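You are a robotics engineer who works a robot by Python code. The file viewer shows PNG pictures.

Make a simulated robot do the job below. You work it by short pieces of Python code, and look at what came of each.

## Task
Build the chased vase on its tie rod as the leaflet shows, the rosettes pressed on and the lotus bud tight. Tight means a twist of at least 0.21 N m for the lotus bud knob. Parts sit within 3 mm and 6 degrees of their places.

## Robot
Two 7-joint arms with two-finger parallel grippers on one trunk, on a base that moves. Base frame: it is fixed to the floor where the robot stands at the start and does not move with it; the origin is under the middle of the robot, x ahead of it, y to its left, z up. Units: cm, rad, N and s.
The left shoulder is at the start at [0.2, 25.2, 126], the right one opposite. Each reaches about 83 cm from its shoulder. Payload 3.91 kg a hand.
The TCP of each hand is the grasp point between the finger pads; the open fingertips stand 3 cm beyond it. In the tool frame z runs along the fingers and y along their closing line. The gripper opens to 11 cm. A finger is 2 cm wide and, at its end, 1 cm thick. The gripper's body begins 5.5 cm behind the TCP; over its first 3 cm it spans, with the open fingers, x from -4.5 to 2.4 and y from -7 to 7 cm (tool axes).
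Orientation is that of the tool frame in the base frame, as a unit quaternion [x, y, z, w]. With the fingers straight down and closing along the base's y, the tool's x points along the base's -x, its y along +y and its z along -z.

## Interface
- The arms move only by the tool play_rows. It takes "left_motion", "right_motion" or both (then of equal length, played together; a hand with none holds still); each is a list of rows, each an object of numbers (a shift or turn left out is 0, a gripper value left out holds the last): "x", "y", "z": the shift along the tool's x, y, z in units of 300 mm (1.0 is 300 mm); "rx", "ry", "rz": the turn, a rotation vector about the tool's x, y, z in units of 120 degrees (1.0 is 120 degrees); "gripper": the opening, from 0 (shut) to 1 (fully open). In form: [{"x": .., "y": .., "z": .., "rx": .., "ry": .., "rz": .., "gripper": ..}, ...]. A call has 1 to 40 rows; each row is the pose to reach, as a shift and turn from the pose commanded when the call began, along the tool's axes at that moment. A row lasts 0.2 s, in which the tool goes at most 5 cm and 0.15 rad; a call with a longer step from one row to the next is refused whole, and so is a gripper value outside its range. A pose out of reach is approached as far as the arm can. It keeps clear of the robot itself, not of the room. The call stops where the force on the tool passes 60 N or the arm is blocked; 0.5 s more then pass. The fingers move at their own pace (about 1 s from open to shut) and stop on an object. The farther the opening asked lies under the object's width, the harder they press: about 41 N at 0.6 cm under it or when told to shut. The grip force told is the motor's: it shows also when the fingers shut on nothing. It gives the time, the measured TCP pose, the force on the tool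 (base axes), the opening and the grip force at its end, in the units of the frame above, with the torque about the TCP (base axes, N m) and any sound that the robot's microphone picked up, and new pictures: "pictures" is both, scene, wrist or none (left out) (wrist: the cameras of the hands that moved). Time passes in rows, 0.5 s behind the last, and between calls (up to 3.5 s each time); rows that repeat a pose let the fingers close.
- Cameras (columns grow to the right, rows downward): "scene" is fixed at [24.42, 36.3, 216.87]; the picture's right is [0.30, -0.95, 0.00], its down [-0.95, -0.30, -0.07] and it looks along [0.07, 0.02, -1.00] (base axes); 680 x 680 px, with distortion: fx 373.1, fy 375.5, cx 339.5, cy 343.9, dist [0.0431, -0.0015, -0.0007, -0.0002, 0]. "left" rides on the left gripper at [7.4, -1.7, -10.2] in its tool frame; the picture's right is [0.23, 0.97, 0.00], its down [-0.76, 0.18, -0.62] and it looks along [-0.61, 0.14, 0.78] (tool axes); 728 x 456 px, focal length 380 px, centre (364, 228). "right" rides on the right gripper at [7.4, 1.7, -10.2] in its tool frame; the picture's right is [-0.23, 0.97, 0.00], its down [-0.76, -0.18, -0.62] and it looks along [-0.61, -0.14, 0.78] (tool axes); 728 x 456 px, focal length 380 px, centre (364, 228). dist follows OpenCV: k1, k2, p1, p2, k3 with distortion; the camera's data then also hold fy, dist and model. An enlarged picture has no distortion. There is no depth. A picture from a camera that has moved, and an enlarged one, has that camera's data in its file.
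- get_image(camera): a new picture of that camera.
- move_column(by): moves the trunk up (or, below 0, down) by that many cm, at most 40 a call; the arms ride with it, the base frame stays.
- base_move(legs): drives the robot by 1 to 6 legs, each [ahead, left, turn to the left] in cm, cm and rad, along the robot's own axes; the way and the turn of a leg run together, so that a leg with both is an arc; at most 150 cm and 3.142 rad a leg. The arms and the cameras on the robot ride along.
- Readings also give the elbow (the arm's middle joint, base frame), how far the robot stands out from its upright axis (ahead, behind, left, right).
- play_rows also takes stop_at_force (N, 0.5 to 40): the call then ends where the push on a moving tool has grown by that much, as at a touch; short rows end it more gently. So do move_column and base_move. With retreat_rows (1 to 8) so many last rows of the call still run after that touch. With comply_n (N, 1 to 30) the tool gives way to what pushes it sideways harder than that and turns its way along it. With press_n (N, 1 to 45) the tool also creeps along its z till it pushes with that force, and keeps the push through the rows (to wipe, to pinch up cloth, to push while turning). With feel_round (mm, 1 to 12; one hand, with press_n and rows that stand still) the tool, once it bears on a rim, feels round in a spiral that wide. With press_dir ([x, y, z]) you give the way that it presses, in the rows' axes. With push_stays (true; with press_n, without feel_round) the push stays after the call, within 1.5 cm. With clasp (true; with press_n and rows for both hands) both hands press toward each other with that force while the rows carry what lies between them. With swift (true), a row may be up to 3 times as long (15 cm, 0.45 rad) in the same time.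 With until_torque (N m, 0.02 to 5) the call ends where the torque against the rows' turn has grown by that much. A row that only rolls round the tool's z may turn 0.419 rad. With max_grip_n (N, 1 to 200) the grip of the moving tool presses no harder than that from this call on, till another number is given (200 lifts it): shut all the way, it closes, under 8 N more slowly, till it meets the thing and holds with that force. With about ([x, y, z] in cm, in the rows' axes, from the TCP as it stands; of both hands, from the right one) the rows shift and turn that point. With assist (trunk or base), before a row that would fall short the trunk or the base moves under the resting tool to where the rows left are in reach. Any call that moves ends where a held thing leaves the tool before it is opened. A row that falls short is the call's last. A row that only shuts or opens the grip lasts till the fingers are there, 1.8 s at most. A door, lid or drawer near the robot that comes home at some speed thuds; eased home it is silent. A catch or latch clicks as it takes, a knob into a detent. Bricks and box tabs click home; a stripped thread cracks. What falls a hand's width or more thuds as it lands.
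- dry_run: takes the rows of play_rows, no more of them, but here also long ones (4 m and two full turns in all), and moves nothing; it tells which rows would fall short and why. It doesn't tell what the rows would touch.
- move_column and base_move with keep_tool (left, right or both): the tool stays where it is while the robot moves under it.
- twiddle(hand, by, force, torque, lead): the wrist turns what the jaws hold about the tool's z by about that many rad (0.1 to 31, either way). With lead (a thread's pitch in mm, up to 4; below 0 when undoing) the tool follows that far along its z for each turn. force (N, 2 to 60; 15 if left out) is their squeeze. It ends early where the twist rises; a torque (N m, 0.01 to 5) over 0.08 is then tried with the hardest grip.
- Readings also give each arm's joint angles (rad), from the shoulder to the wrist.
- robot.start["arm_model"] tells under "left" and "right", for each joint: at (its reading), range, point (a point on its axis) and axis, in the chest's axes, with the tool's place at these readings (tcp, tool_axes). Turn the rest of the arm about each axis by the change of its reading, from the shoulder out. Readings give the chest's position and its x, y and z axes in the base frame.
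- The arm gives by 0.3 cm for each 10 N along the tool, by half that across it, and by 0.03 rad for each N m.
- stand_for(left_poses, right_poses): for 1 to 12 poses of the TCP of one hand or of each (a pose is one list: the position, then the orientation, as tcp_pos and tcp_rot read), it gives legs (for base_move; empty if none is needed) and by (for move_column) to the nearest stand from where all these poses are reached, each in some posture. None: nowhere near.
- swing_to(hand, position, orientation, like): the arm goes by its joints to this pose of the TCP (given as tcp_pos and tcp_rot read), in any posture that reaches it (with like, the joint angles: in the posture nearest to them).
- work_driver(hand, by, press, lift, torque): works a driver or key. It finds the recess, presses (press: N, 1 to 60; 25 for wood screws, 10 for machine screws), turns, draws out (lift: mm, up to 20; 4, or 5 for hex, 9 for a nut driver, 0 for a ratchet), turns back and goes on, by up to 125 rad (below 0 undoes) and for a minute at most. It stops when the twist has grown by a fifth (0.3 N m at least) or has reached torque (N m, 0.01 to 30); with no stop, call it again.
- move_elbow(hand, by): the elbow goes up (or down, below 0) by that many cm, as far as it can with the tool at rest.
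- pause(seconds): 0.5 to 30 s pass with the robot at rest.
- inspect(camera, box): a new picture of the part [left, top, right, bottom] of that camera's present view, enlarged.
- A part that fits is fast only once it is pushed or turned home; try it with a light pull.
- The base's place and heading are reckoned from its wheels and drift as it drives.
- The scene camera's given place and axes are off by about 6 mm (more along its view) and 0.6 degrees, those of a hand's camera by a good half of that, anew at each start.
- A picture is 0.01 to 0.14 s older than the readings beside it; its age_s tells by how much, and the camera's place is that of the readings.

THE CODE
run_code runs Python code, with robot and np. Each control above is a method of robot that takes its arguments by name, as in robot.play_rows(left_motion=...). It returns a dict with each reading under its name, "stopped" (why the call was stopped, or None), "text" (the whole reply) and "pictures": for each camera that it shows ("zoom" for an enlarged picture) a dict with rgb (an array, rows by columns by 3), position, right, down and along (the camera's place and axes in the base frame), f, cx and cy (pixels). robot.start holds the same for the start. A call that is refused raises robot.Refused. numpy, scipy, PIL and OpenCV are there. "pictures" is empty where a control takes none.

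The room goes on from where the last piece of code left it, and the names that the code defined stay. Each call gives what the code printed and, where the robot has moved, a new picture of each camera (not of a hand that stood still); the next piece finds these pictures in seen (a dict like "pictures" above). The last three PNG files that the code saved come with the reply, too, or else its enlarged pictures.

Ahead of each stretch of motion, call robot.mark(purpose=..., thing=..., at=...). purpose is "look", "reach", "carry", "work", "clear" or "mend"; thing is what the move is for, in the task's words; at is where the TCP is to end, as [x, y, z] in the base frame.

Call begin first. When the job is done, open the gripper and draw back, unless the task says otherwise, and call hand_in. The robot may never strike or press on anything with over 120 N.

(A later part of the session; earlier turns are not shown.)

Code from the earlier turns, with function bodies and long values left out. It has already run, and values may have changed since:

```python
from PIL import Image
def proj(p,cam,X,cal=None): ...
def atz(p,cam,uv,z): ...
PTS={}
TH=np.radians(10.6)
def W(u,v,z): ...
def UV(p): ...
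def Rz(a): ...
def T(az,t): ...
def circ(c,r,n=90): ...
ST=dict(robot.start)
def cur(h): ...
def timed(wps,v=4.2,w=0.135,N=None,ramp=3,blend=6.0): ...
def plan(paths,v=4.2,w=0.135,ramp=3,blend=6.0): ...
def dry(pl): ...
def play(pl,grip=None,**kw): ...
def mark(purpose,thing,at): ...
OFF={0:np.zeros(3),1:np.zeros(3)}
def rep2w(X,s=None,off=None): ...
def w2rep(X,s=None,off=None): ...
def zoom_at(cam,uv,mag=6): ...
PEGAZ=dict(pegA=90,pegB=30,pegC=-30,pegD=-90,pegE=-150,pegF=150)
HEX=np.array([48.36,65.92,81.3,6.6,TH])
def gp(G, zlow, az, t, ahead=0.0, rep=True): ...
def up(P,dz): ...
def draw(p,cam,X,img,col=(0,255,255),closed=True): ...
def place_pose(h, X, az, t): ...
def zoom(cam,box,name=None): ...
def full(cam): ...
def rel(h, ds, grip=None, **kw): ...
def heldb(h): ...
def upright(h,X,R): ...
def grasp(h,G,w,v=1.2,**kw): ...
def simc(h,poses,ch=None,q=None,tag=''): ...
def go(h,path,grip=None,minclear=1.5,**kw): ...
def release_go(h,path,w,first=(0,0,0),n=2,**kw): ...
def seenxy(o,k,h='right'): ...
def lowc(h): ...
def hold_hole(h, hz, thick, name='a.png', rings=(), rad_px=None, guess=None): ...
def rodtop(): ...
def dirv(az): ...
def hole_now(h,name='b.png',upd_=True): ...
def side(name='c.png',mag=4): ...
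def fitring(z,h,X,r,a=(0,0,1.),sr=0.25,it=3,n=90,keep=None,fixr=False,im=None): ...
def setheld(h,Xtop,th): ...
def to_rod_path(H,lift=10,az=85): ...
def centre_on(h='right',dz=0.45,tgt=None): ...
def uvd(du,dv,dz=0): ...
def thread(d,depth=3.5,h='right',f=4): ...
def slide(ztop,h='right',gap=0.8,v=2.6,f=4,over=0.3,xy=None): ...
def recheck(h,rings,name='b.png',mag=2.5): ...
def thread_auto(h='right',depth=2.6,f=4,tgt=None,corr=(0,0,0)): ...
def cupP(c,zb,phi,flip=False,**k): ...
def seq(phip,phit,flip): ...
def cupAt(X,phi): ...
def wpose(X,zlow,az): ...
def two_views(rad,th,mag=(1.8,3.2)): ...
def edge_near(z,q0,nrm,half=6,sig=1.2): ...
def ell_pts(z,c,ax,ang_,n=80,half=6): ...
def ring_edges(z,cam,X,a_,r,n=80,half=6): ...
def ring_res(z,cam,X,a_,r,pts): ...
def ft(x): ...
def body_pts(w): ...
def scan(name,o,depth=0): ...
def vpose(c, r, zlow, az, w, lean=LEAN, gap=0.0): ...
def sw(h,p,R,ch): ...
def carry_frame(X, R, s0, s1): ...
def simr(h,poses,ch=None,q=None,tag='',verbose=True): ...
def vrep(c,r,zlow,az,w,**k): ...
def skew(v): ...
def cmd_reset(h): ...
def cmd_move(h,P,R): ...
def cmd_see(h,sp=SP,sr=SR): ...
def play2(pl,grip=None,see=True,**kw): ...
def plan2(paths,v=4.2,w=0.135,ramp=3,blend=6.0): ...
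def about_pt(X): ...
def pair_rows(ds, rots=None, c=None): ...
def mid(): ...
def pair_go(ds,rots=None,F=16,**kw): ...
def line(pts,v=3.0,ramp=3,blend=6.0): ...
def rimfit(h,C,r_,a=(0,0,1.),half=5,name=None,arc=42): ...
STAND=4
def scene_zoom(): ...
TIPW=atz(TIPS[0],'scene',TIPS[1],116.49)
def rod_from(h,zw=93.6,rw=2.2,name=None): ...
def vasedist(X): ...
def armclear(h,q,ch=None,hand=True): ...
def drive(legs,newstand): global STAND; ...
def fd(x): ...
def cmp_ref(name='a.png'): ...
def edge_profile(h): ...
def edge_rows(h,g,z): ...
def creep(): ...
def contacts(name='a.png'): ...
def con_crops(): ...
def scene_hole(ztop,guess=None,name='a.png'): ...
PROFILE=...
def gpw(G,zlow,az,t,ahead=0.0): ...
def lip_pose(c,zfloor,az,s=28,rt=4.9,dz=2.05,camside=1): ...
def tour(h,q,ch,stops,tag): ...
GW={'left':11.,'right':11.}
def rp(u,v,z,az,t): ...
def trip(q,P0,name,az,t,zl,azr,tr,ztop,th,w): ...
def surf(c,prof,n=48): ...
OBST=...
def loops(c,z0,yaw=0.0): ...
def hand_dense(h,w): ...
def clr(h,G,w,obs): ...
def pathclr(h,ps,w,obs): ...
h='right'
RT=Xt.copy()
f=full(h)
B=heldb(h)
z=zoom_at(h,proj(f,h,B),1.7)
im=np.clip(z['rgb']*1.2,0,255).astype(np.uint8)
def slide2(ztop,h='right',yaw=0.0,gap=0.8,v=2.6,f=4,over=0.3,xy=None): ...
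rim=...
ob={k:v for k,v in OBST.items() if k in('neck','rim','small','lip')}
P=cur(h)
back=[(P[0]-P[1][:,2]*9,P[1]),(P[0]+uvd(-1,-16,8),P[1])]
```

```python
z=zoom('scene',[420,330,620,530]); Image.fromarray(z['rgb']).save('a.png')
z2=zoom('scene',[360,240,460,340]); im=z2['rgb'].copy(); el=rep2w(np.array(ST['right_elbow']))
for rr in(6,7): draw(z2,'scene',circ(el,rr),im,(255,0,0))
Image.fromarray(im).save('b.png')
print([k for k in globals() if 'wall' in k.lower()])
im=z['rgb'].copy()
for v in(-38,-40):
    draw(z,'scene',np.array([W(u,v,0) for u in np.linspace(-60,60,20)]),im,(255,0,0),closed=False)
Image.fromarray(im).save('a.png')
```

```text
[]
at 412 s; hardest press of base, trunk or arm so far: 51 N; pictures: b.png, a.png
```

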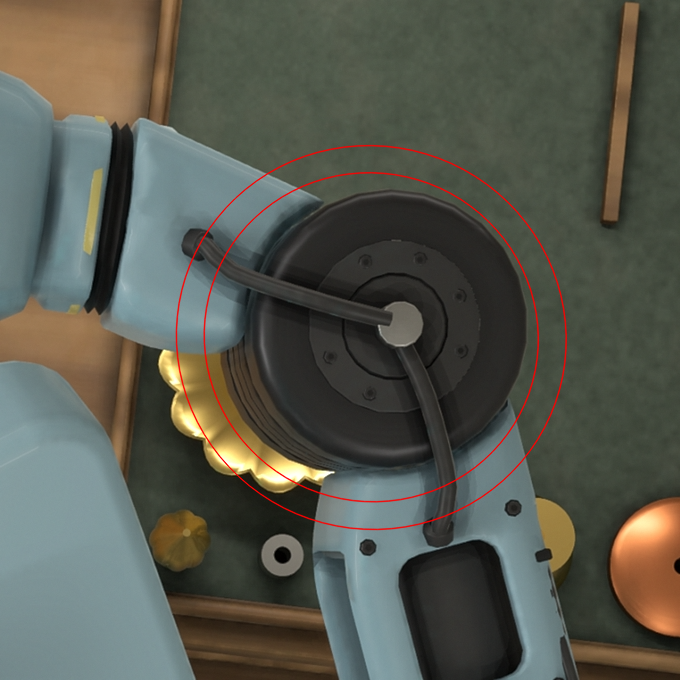

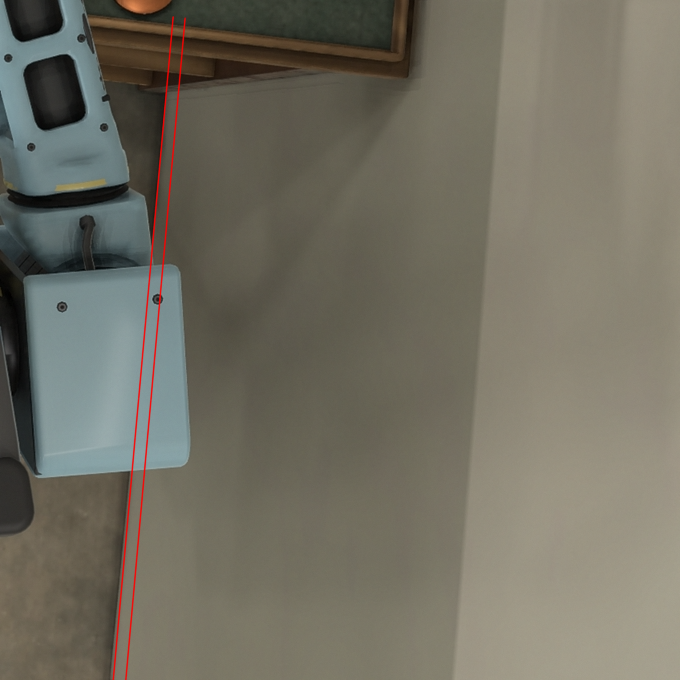

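```python
PROFILE=[p for p in PROFILE if p[0]<105.84]+[(106.5,3.95),(106.55,0.4),(117,0.4)]
G=gp(PTS['copper'],81.0,35,30)
path=[(P[0]-P[1][:,2]*9,P[1]),(P[0]+uvd(-1,-17,8),P[1]),(G[0]+uvd(6,8,17),Rz(-OFF[STAND][2])@T(42,27)),up(G,8),up(G,3.3)]
GW[h]=8.8
ps=release_go(h,path,8.8)
lo={'loops':loops(TIPW,105.8),'rod':np.array([[TIPW[0],TIPW[1],zz] for zz in np.arange(106,116.5,0.25)])}
print(len(ps),pathclr(h,ps[:10],8.8,lo),pathclr(h,ps[-8:],8.8,ob))
mark('clear','handles',path[1][0])
r=play({h:ps},{h:8.8},pictures='wrist')
```

```text
right err 0.0 clear -1.5 end 49.7 margin 0.19 q [ 1.72  1.83 -2.    2.22 -1.99  0.54  0.1 ] elbow [ 22.77 -27.82 119.84] min v -27.8 min z 121.7
every row is in reach
25 {'loops': 1.49, 'rod': 1.1} {'neck': 1.68, 'small': 8.9, 'lip': 12.42, 'rim': 2.8}
t 417.4 stopped: None
  right uvz [52.92 -7.99 87.48] F [0.6, 0.3, 0.4] M [0.0, 0.0, 0.04] w 8.86 g 0.0 elbow [ 23.32 -27.81 120.2 ] q [1.674, 1.819, -1.955, 2.211, -1.983, 0.52, 0.093]
  > right joints allow a turn about the tool's z of: [3.142, -3.142]
  > hardest press of base, trunk or arm so far: 51 N
  > stops so far: 3
at 417 s; hardest press of base, trunk or arm so far: 51 N; pictures: scene, right
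```

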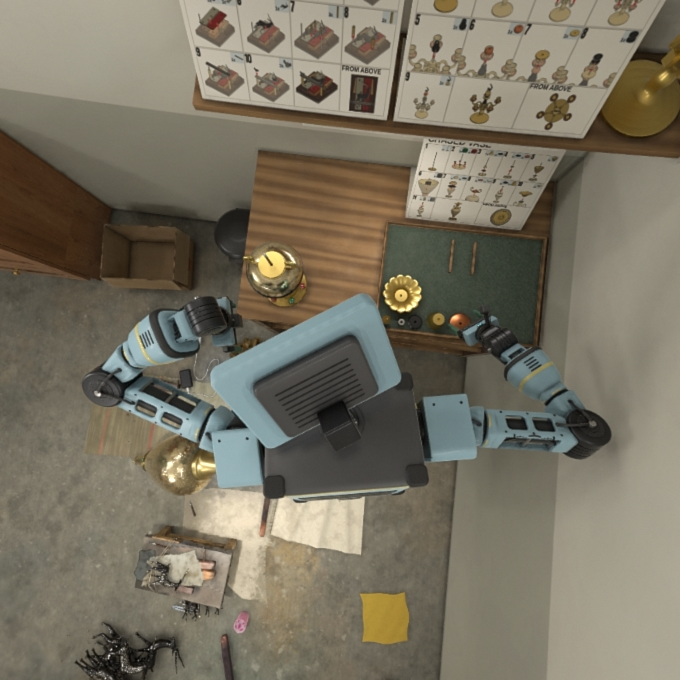

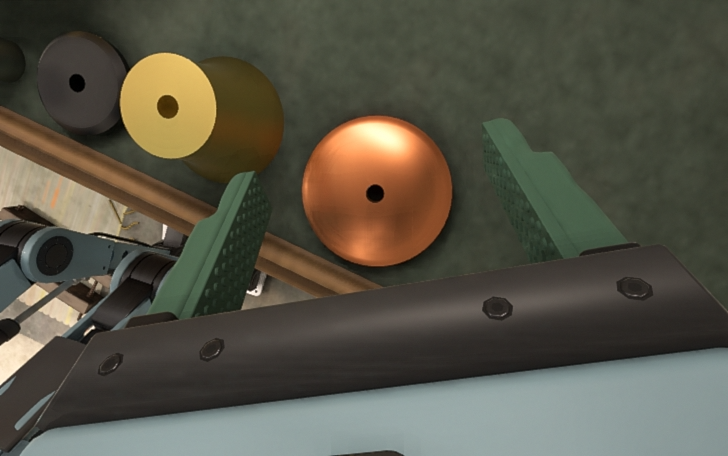

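```python
zs=scene_zoom(); im=zs['rgb'].copy(); L=loops(TIPW,105.8); draw(zs,'scene',L[:48],im,(255,0,0),closed=False); draw(zs,'scene',L[48:],im,(255,0,0),closed=False); draw(zs,'scene',circ(TIPW*[1,1,0]+[0,0,106.48],3.92),im,(0,255,0)); draw(zs,'scene',circ(TIPW,0.3),im,(255,0,0))
Image.fromarray(im[220:620,190:590]).resize((900,900),Image.BICUBIC).save('b.png')
X0=w2rep(PTS['copper']); f=full(h); z=zoom_at(h,proj(f,h,X0),2); im=z['rgb'].copy()
Xh,r1,q1=fitring(z,h,X0,0.44,sr=0.25,im=im); Xo,r2,q2=fitring(z,h,X0-[0,0,0.25],3.72,sr=0.25,im=im)
print(UV(X0),UV(Xh),r1,q1,UV(Xo),r2,q2); Image.fromarray(im).save('a.png')
```

```text
[53.09 -7.48 81.66] [53.08 -7.57 81.66] 0.4416606980235656 0.9555555555555556 [53.09 -7.57 81.41] 3.7107593296555805 0.9777777777777777
at 417 s; hardest press of base, trunk or arm so far: 51 N; pictures: b.png, a.png
```

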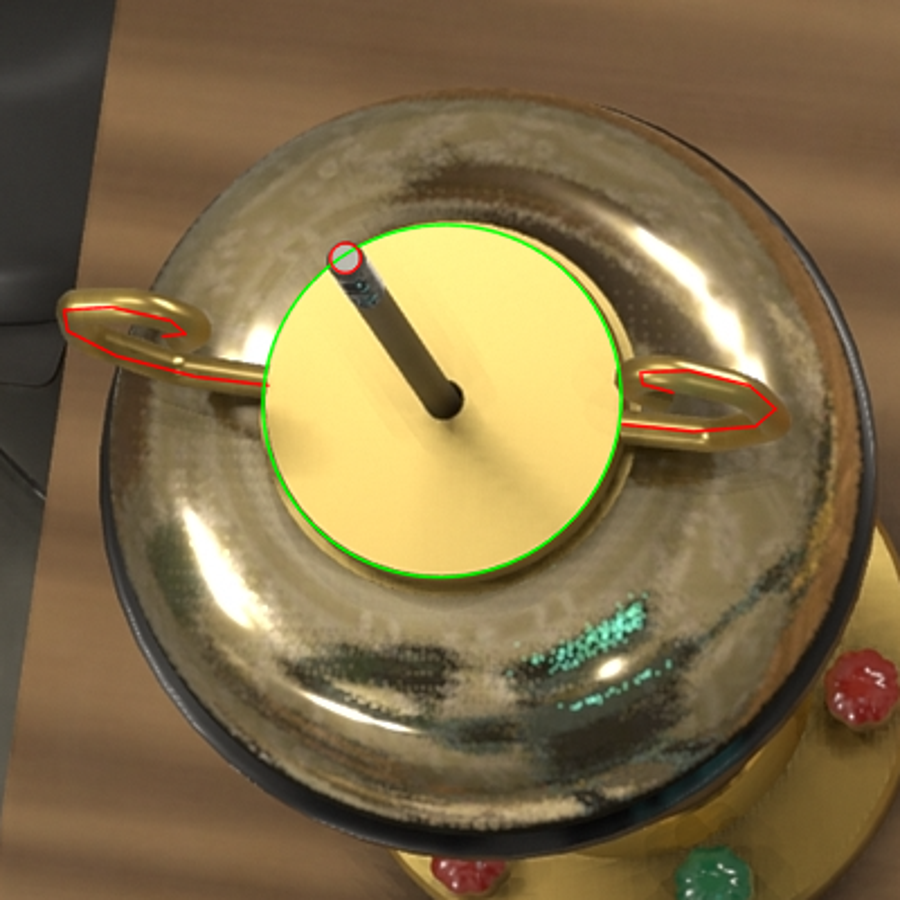

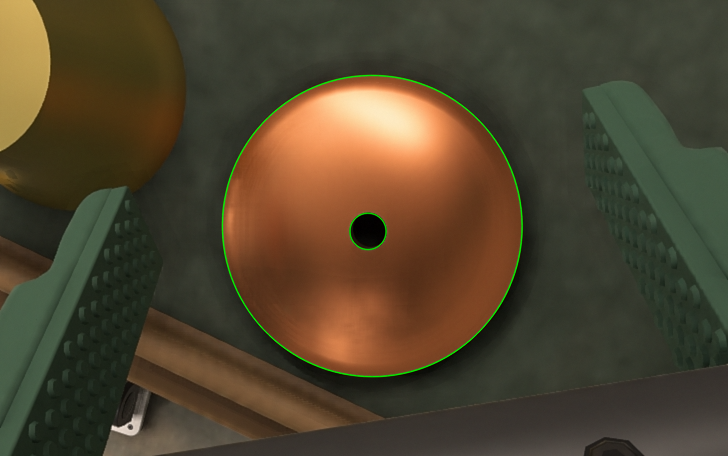

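```python
X=np.r_[(Xh+Xo)[:2]/2,81.66]; G=gp(rep2w(X),80.97,35,30)
mark('reach','copper disc',G[0])
r=grasp(h,G,8.5,pictures='wrist'); print(lowc(h))
f=full(h); z=zoom_at(h,proj(f,h,X),1.8); im=z['rgb'].copy()
Xh,r1,q1=fitring(z,h,X,0.44,sr=0.2,im=im); Xo,r2,q2=fitring(z,h,X-[0,0,0.25],3.72,sr=0.15,im=im)
print(UV(X),UV(Xh),r1,q1,UV(Xo),r2,q2); Image.fromarray(im).save('a.png')
```

```text
t 419.7 stopped: None
  right uvz [52.64 -7.89 84.06] F [-0.7, 0.3, 0.0] M [0.01, 0.0, 0.01] w 7.23 g 41.1 elbow [ 24.79 -27.69 119.27] q [1.684, 1.761, -2.063, 2.162, -2.114, 0.443, 0.206]
  > right joints allow a turn about the tool's z of: [2.967, -3.316]
  > hardest press of base, trunk or arm so far: 51 N
  > stops so far: 3
  off [ 0.06  0.05 -0.01] 0.27
80.95911882163011
[53.09 -7.57 81.66] [53.1  -7.51 81.66] 0.44683576342810105 0.9888888888888889 [53.11 -7.51 81.41] 3.7149519467940992 0.9222222222222223
at 420 s; hardest press of base, trunk or arm so far: 51 N; pictures: scene, right, a.png
```

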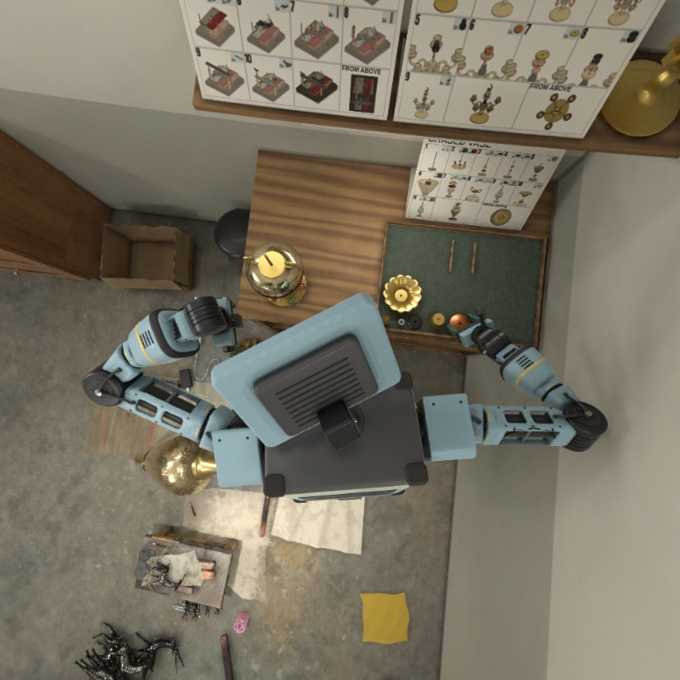

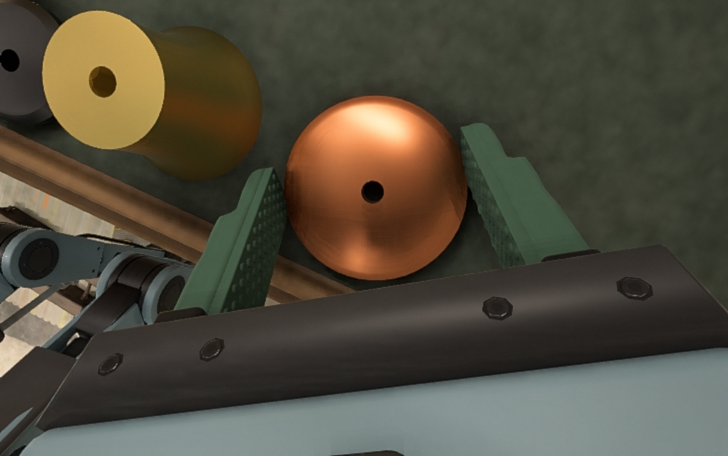

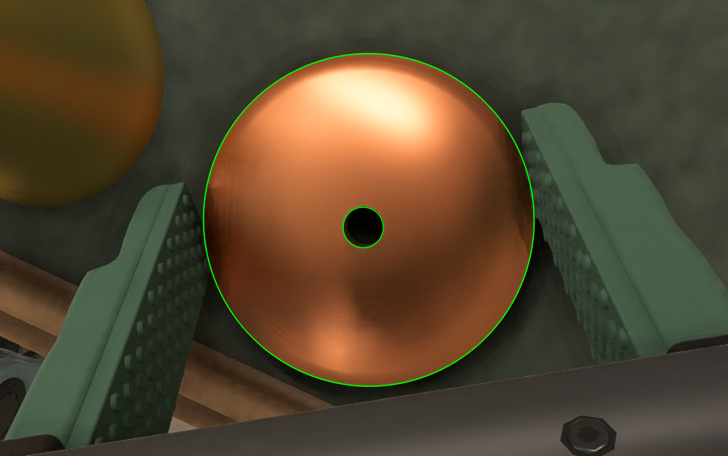

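```python
setheld(h,Xh,0.86); GW[h]=7.25
P=cur(h); Hh=place_pose(h,RT+[0,0,1.4],55,30); S=place_pose(h,RT*[1,1,0]+[0,0,106.48],55,30)
print(pathclr(h,[up(S,k) for k in range(0,10)],7.25,lo),pathclr(h,[S],8.5,lo))
path=[up(P,6),(P[0]+uvd(3,5,19),P[1]),(Hh[0]+uvd(0,-15,0.4),Hh[1]),Hh]
pl=plan({h:path}); print(pathclr(h,pl[h][:8],7.25,ob))
mark('carry','copper disc',S[0])
r=go(h,path)
o=recheck(h,[(0.86,0.44),(0.61,3.715)],mag=1.7)
def thru(h='right',name='a.png',gain=1.4):
    f=full(h); z=zoom_at(h,proj(f,h,RT),6); im=np.clip(z['rgb']*gain,0,255).astype(np.uint8); draw(z,h,circ(RT,0.31),im,(255,0,0)); draw(z,h,circ(heldb(h),0.445),im,(0,255,0)); Image.fromarray(im).save(name); return z
z=thru()
```

```text
held [-1.1  -0.04  3.13] [ 0.5   0.   -0.87]
{'loops': 1.87, 'rod': 1.21} {'loops': 2.21, 'rod': 1.21}
{'neck': 1.63, 'small': 8.87, 'lip': 12.72, 'rim': 1.54}
 right err 0.0 clear 2.7 end 3.4 margin 0.08 q [ 2.23 -0.13 -1.4   1.18 -1.62  1.37  0.59] elbow [ 50.61  19.   129.91] min v -27.9 min z 121.6
every row is in reach
t 424.7 stopped: None
  right uvz [ 59.07  56.41 121.23] F [-0.6, 0.2, -0.7] M [-0.01, -0.02, -0.03] w 7.23 g 40.5 elbow [ 50.69  18.88 130.41] q [2.241, -0.12, -1.424, 1.182, -1.6, 1.346, 0.597]
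  > right joints allow a turn about the tool's z of: [2.443, -3.491]
  > hardest press of base, trunk or arm so far: 51 N
  > stops so far: 3
ring 0.86 0.44 moved [0.01 0.05 0.  ] 0.431 0.62
ring 0.61 3.715 moved [0.01 0.01 0.  ] 3.707 0.83
off [ 0.2  -0.08  1.49] tilt 0.5
at 425 s; hardest press of base, trunk or arm so far: 51 N; pictures: scene, right, b.png, a.png
```

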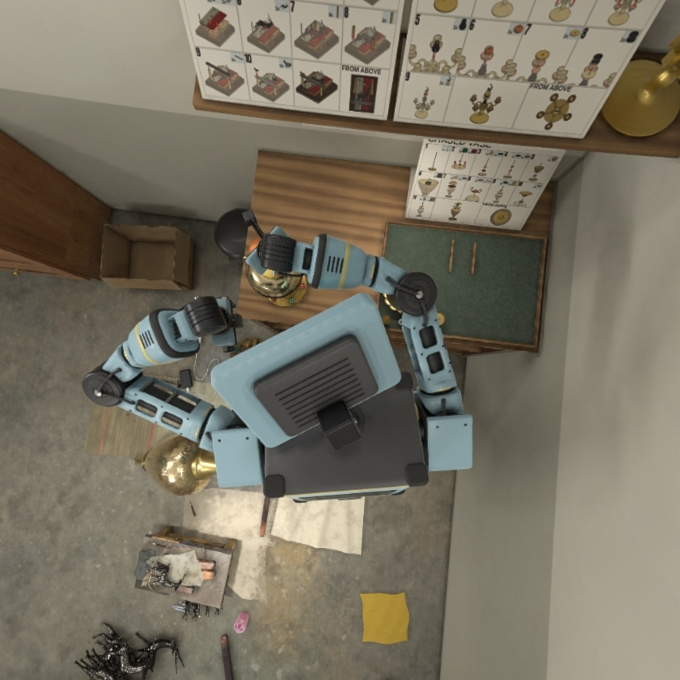

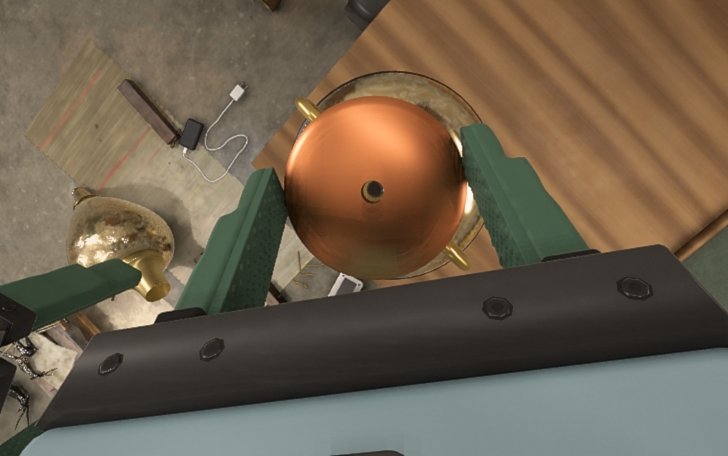

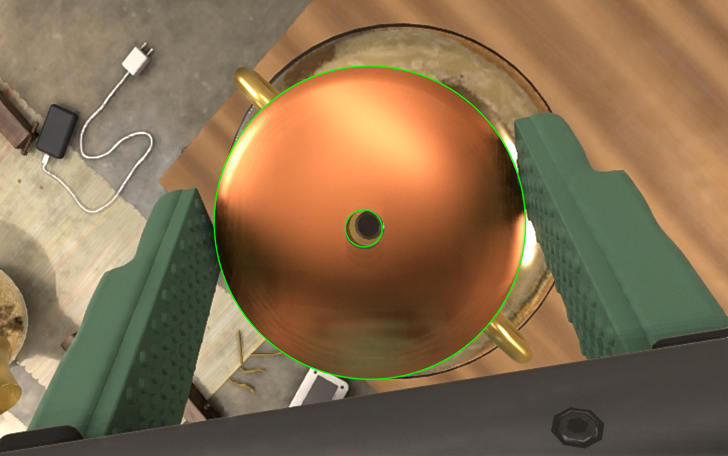

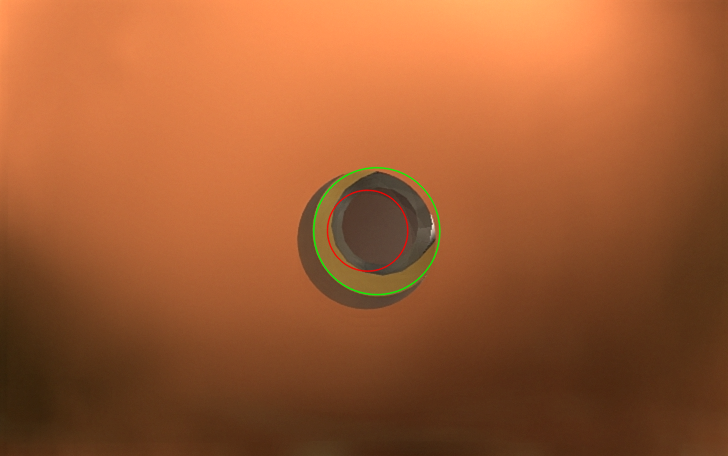

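```python
Xt,r_,q_=fitring(z,h,atz(z,h,(380,225),116.49),0.3,sr=0.04,fixr=True); d=(Xt-heldb(h))*[1,1,0]; print(UV(Xt),r_,q_,UV(d))
def thread2(d,h0,depth=2.0,h='right',f=4):
    zs=list(np.linspace(0,-(h0-0.45),max(1,int(np.ceil((h0-0.45)/0.5)))+1)[1:])+[-h0+k for k in(0.2,-0.1,-0.4)]+list(-h0-np.arange(0.9,depth+0.01,0.5))
    r=rel(h,[d+[0,0,k] for k in zs],stop_at_force=f); print('off',UV(heldb(h)-RT)); return r
r=thread2(d,1.49)
```

```text
[ 59.28  56.98 116.49] 0.3 0.7333333333333333 [-0.11  0.03 -0.  ]
t 427.0 stopped: None
  right uvz [ 58.95  56.41 117.76] F [0.0, -0.1, -1.4] M [0.02, 0.0, -0.01] w 7.23 g 41.0 elbow [ 51.34  18.14 128.8 ] q [2.19, -0.099, -1.464, 1.251, -1.646, 1.3, 0.644]
  > right joints allow a turn about the tool's z of: [2.443, -3.665]
  > hardest press of base, trunk or arm so far: 51 N
  > stops so far: 3
off [ 0.08 -0.08 -1.98]
at 427 s; hardest press of base, trunk or arm so far: 51 N; pictures: scene, right
```

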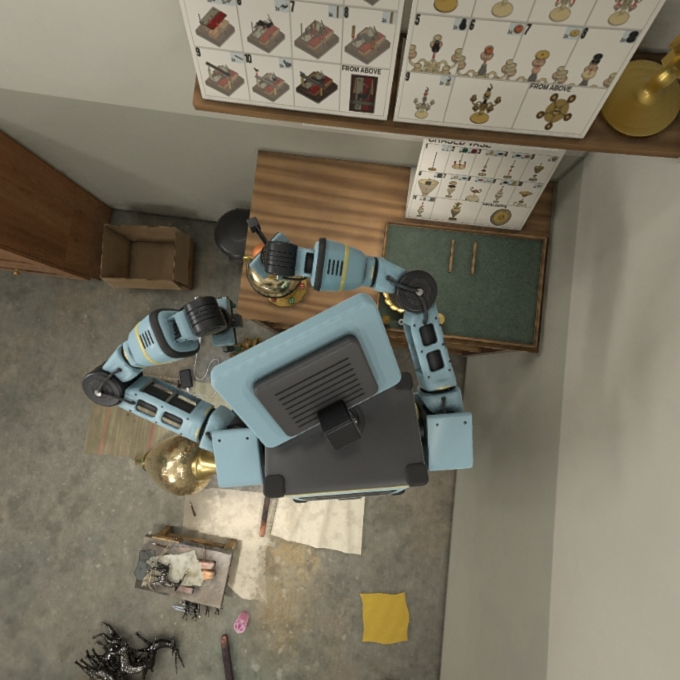

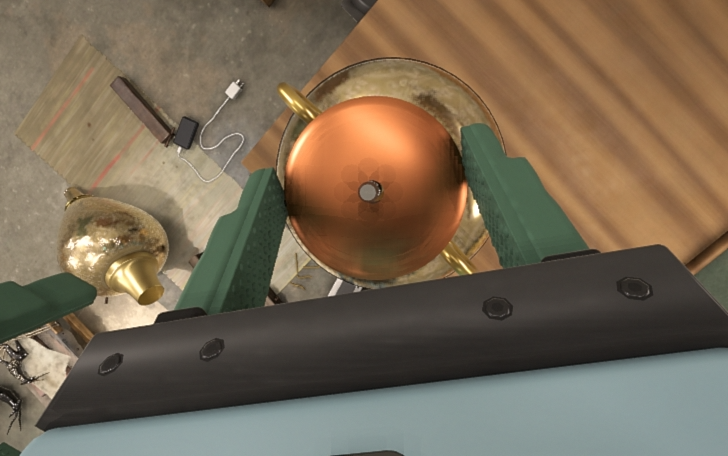

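```python
RT=W(59.25,56.98,116.49)
r=slide2(106.48,h,v=2.0,xy=RT)
o=recheck(h,[(0.61,3.715)],mag=1.3)
```

```text
right err 0.01 clear -1.2 end -1.2 margin 0.3 q [ 2.09 -0.08 -1.55  1.33 -1.74  1.21  0.71] elbow [ 52.39  17.92 125.22] min v 17.9 min z 125.2
every row is in reach
t 428.7 stopped: None
  right uvz [ 58.96  56.34 110.64] F [-1.2, -0.3, -1.1] M [-0.02, -0.01, -0.01] w 7.23 g 41.0 elbow [ 52.25  18.14 125.22] q [2.086, -0.086, -1.548, 1.325, -1.735, 1.215, 0.707]
  > right joints allow a turn about the tool's z of: [2.269, -3.665]
  > hardest press of base, trunk or arm so far: 51 N
  > stops so far: 3
[ 59.25  56.84 107.38]
t 430.2 stopped: stopped in row 4 (right hand): the force on the tool changed by as much as was asked; the commanded pose now lies on the row's line, as far along as the tool got
  right uvz [ 58.97  56.44 109.88] F [0.2, -0.4, 0.5] M [0.04, -0.03, -0.05] w 7.23 g 41.5 elbow [ 52.26  17.82 124.69] q [2.073, -0.082, -1.559, 1.333, -1.749, 1.204, 0.717]
  > right joints allow a turn about the tool's z of: [2.618, -3.665]
  > hardest press of base, trunk or arm so far: 51 N
  > stops so far: 3
  > stopped in row 4 (right hand): the force on the tool changed by as much as was asked; the commanded pose now lies on the row's line, as far along as the tool got
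[ 59.26  56.94 106.62]
ring 0.61 3.715 moved [ 0.    0.01 -0.  ] 3.708 0.78
off [ 0.01 -0.04 -9.87] tilt 0.3
at 430 s; hardest press of base, trunk or arm so far: 51 N; pictures: scene, right, b.png
```

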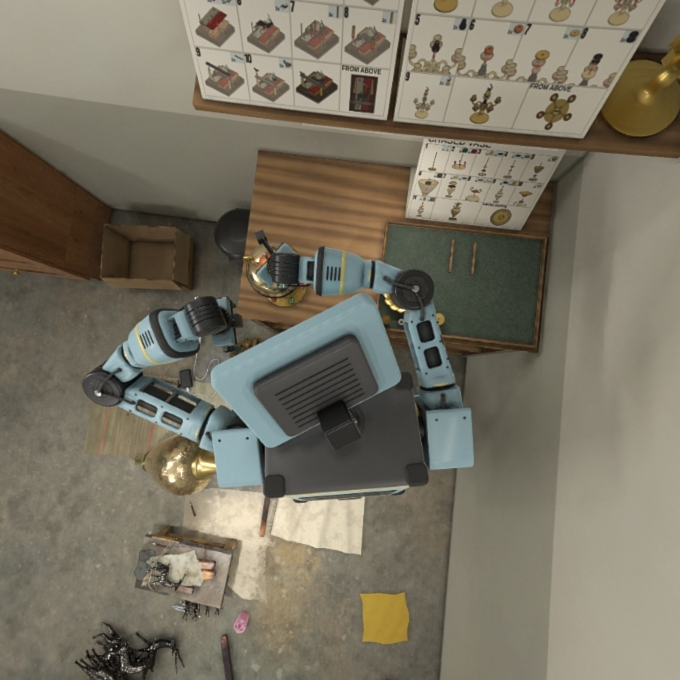

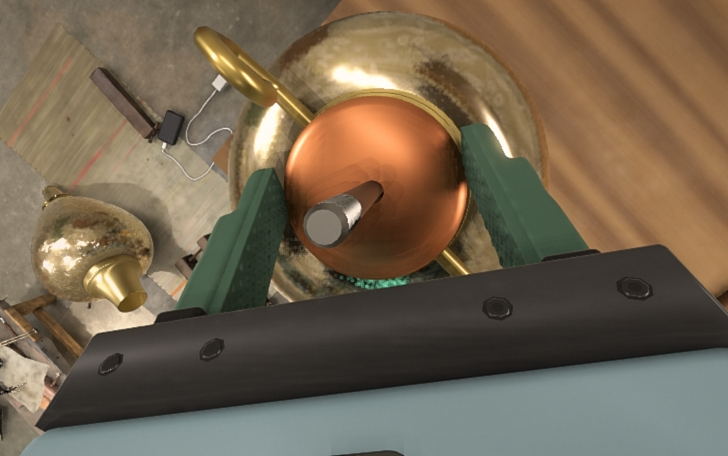

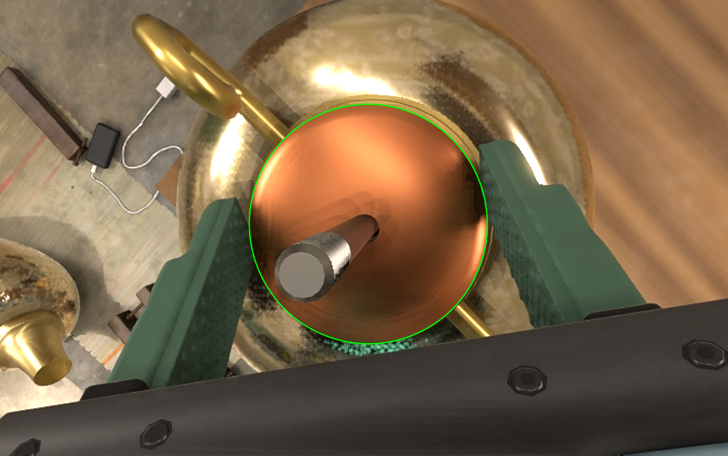

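```python
PROFILE=[p for p in PROFILE if p[0]<106.52]+[(107.3,3.7),(107.35,0.4),(117,0.4)]
ob={k:v for k,v in OBST.items() if k in('rim','small','lip','neck')}
P=cur(h); G=gp(PTS['neck'],84.5,65,30)
path=[(P[0]-P[1][:,2]*9,P[1]),(P[0]+uvd(-1,-17,7),P[1]),(G[0]+uvd(3,6,14),G[1]),up(G,6),up(G,3.0)]
GW[h]=8.4
ps=release_go(h,path,8.4); simr(h,ps)
print(len(ps),pathclr(h,ps[:10],8.4,lo),pathclr(h,ps[-8:],6.2,ob))
mark('clear','copper disc',path[1][0])
k=9
r=play({h:ps},{h:[8.4]*k+[6.2]*(len(ps)-k)},pictures='wrist'); GW[h]=6.2
X0=w2rep(PTS['neck']); f=full(h); z=zoom_at(h,proj(f,h,X0),2); im=z['rgb'].copy()
Xh,r1,q1=fitring(z,h,X0,0.44,sr=0.25,im=im); Xo,r2,q2=fitring(z,h,X0,2.05,sr=0.25,im=im); Xb,r3,q3=fitring(z,h,X0-[0,0,4.65],3.13,sr=0.25,im=im)
print(UV(X0),UV(Xh),r1,q1,UV(Xo),r2,q2,UV(Xb),r3,q3); Image.fromarray(im).save('a.png')
```

```text
right err 0.0 clear -1.4 end 45.5 margin 0.16 q [ 1.64  1.68 -1.77  2.26 -1.63  0.7  -0.44] elbow [ 28.09 -27.29 119.25] min v -27.4 min z 120.0
every row is in reach
 right R err 0.0 clear -1.4 margin 0.16 q [ 1.64  1.68 -1.77  2.26 -1.63  0.7  -0.44] elbow [ 28.08 -27.3  119.24] min v -27.4
22 {'loops': 2.26, 'rod': 1.21} {'neck': 2.26, 'small': 6.77, 'lip': 8.21, 'rim': 5.71}
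t 435.3 stopped: None
  right uvz [52.92  0.71 90.56] F [1.3, 0.4, 0.2] M [0.01, 0.03, 0.01] w 6.23 g 0.1 elbow [ 28.16 -27.53 119.34] q [1.562, 1.674, -1.688, 2.257, -1.62, 0.693, -0.452]
  > right joints allow a turn about the tool's z of: [3.316, -2.443]
  > hardest press of base, trunk or arm so far: 51 N
  > stops so far: 3
[53.    1.24 85.51] [52.95  1.28 85.51] 0.4470783516831898 0.8111111111111111 [52.96  1.28 85.51] 1.998160402279565 0.9111111111111111 [52.98  1.3  80.86] 3.151968588709374 0.9777777777777777
at 435 s; hardest press of base, trunk or arm so far: 51 N; pictures: scene, right, a.png
```

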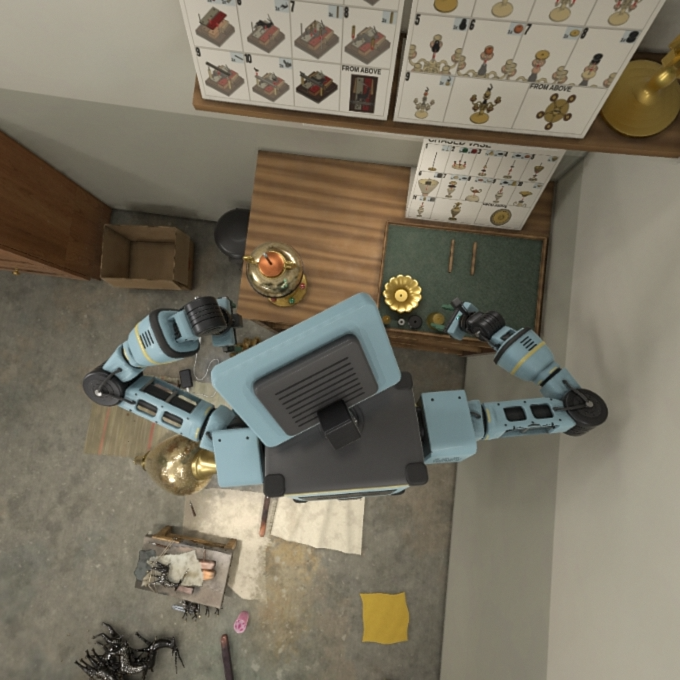

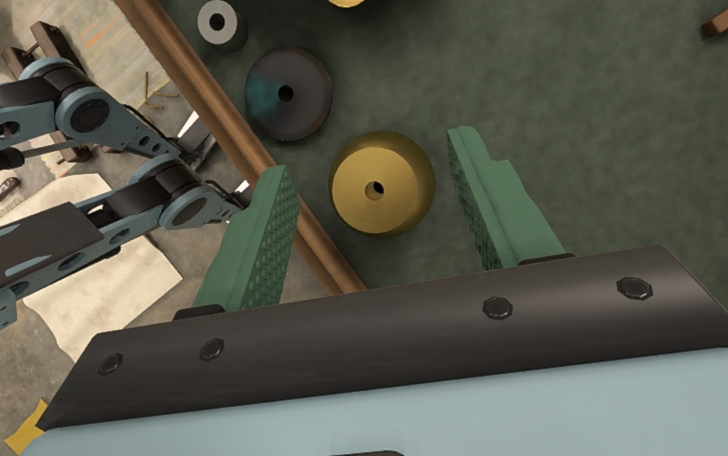

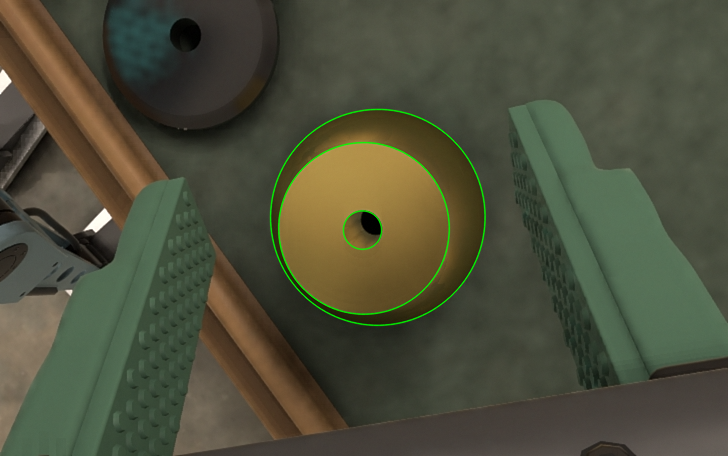

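```python
X=(Xh+Xo)/2; G=gp(rep2w(X),84.45,65,30)
mark('reach','neck',G[0])
r=grasp(h,G,6.0,pictures='wrist'); print(lowc(h))
f=full(h); z=zoom_at(h,proj(f,h,X),2); im=z['rgb'].copy()
Xh,r1,q1=fitring(z,h,X,0.44,sr=0.2,im=im); Xo,r2,q2=fitring(z,h,X,2.0,sr=0.15,im=im); Xb,r3,q3=fitring(z,h,X-[0,0,4.65],3.15,sr=0.2,im=im)
print(UV(X),UV(Xh),r1,q1,UV(Xo),r2,q2,UV(Xb),r3,q3); Image.fromarray(im).save('a.png')
```

```text
t 437.7 stopped: None
  right uvz [52.79  0.57 87.64] F [-0.4, 0.0, -0.2] M [0.01, -0.03, 0.0] w 4.06 g 40.9 elbow [ 29.38 -27.02 118.78] q [1.508, 1.634, -1.728, 2.224, -1.695, 0.623, -0.426]
  > right joints allow a turn about the tool's z of: [3.316, -2.443]
  > hardest press of base, trunk or arm so far: 51 N
  > stops so far: 3
  off [ 0.09 -0.13  0.09] 0.58
84.53596994194238
[52.96  1.28 85.51] [53.03  1.15 85.51] 0.4500882594049826 0.9555555555555556 [53.04  1.16 85.51] 1.993080142479338 0.9 [53.05  1.17 80.86] 3.144559068164597 0.6555555555555556
at 438 s; hardest press of base, trunk or arm so far: 51 N; pictures: scene, right, a.png
```

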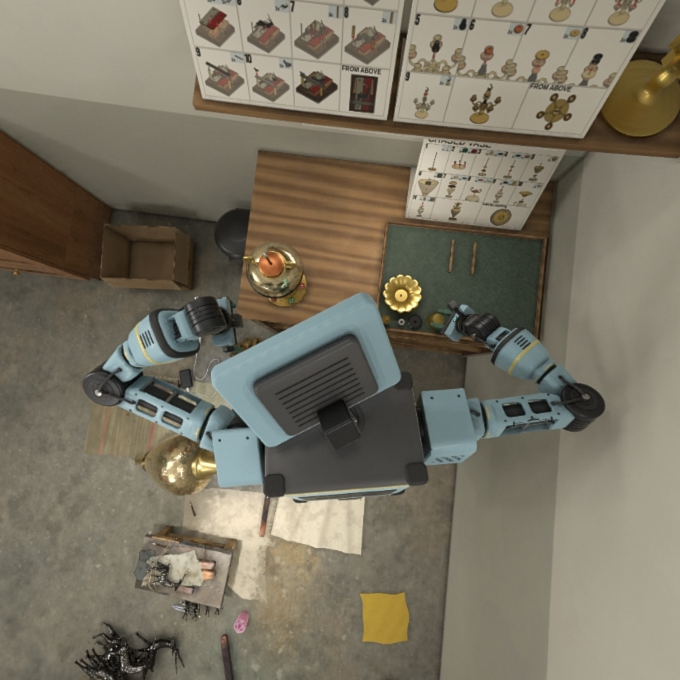

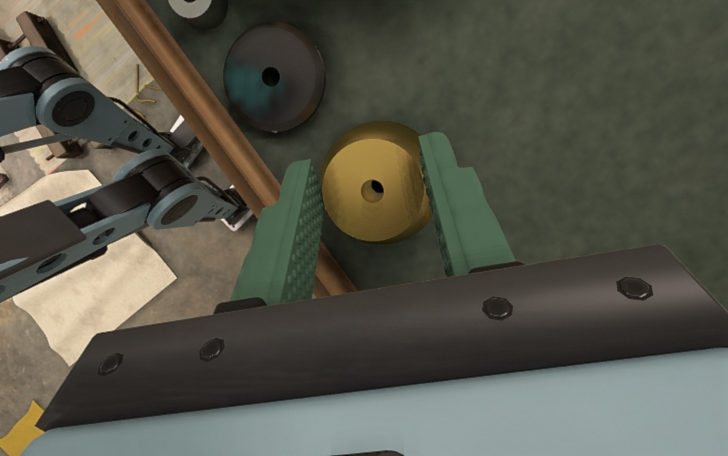

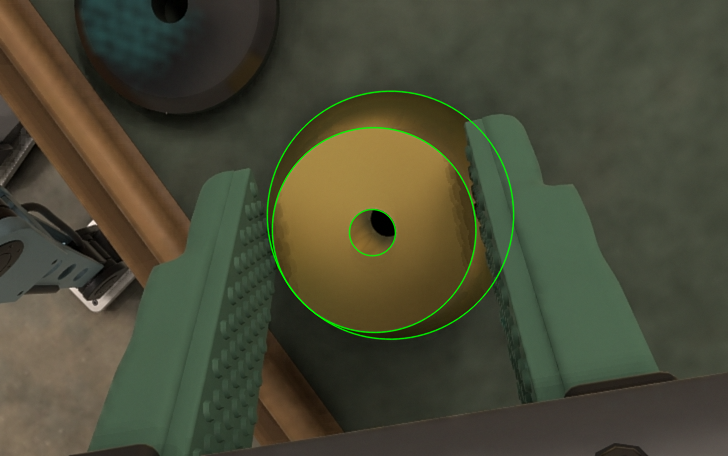

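```python
setheld(h,(Xh+Xo)/2,4.72); GW[h]=4.1
P=cur(h); Hh=upright(h,RT+[0,0,1.4],P[1]); S=upright(h,RT*[1,1,0]+[0,0,107.34],P[1])
print(pathclr(h,[up(S,k) for k in range(0,10)],4.1,lo),pathclr(h,[S],5.5,lo))
path=[up(P,6),(P[0]+uvd(2,6,19),P[1]),(Hh[0]+uvd(0,-15,0.4),Hh[1]),Hh]
mark('carry','neck',S[0])
r=go(h,path)
o=recheck(h,[(4.72,0.445),(4.72,1.995),(0.07,3.145)],mag=2)
z=thru()
```

```text
held [-2.82 -0.02  6.28] [ 0.49  0.   -0.87]
{'loops': 3.23, 'rod': 1.96} {'loops': 3.27, 'rod': 2.66}
 right err 0.0 clear 4.9 end 4.9 margin 0.15 q [ 2.26 -0.14 -1.33  1.08 -1.52  1.4   0.33] elbow [ 50.25  19.18 131.07] min v -27.4 min z 120.7
every row is in reach
t 442.2 stopped: None
  right uvz [ 58.92  56.37 124.99] F [-0.2, -0.4, -0.9] M [-0.04, 0.0, 0.04] w 4.06 g 40.5 elbow [ 49.74  18.74 131.92] q [2.304, -0.126, -1.389, 1.079, -1.457, 1.368, 0.328]
  > right joints allow a turn about the tool's z of: [2.618, -3.316]
  > hardest press of base, trunk or arm so far: 51 N
  > stops so far: 3
ring 4.72 0.445 moved [0.01 0.01 0.  ] 0.453 1.0
ring 4.72 1.995 moved [0.   0.01 0.  ] 1.993 0.86
ring 0.07 3.145 moved [0.01 0.01 0.  ] 3.159 0.51
off [-0.08 -0.02  1.65] tilt 0.04
at 442 s; hardest press of base, trunk or arm so far: 51 N; pictures: scene, right, b.png, a.png
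```

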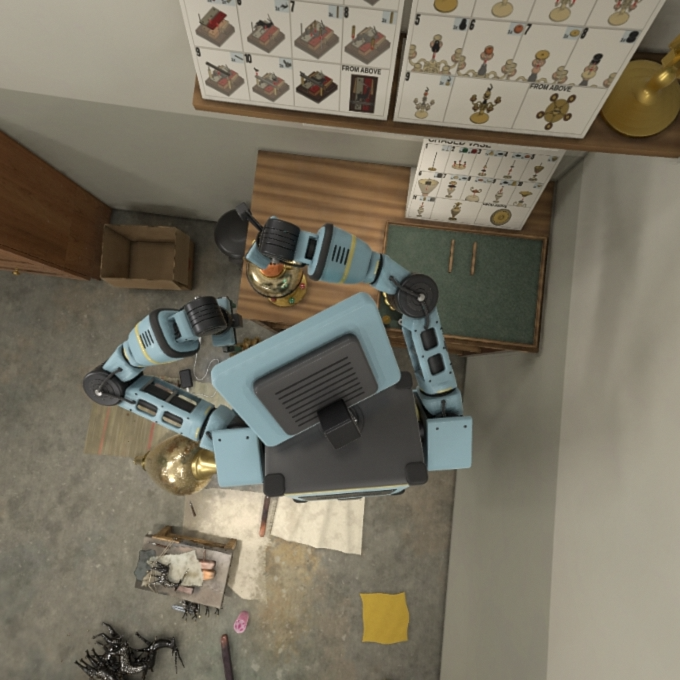

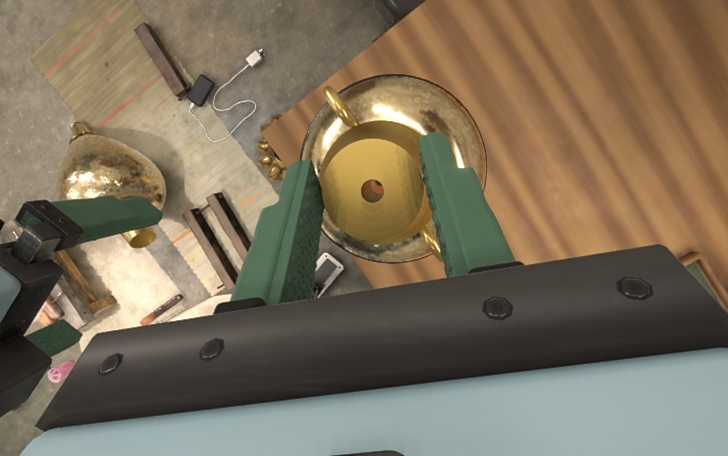

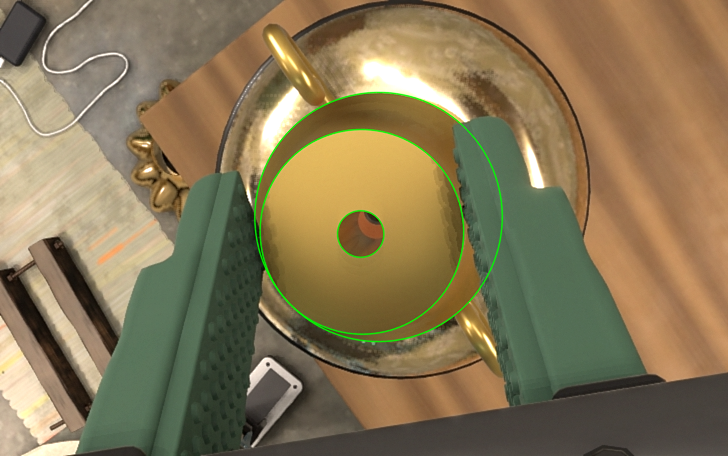

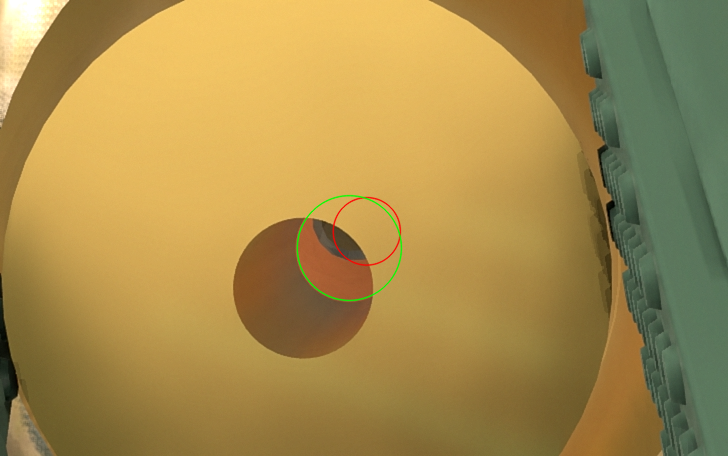

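```python
Xt=atz(z,h,(355.5,217),116.39); d=(Xt-heldb(h))*[1,1,0]; print(UV(Xt),UV(d))
r=thread2(d*0.9,1.65,depth=2.5)
o=recheck(h,[(4.72,0.445),(4.72,1.995),(0.07,3.145)],mag=2)
```

```text
[ 59.23  57.14 116.39] [ 0.07  0.18 -0.  ]
t 444.6 stopped: None
  right uvz [ 59.06  56.41 120.93] F [-0.3, -0.5, -1.9] M [0.0, -0.02, 0.01] w 4.06 g 40.9 elbow [ 50.76  18.36 130.15] q [2.243, -0.103, -1.431, 1.159, -1.503, 1.307, 0.372]
  > right joints allow a turn about the tool's z of: [2.618, -3.316]
  > hardest press of base, trunk or arm so far: 51 N
  > stops so far: 3
off [ 0.05  0.02 -2.41]
ring 4.72 0.445 moved [ 0.01  0.01 -0.  ] 0.451 1.0
ring 4.72 1.995 moved [0.   0.01 0.  ] 1.993 0.84
ring 0.07 3.145 moved [ 0.01  0.   -0.  ] 3.159 0.54
off [ 0.05  0.02 -2.41] tilt 0.14
at 445 s; hardest press of base, trunk or arm so far: 51 N; pictures: scene, right, b.png
```

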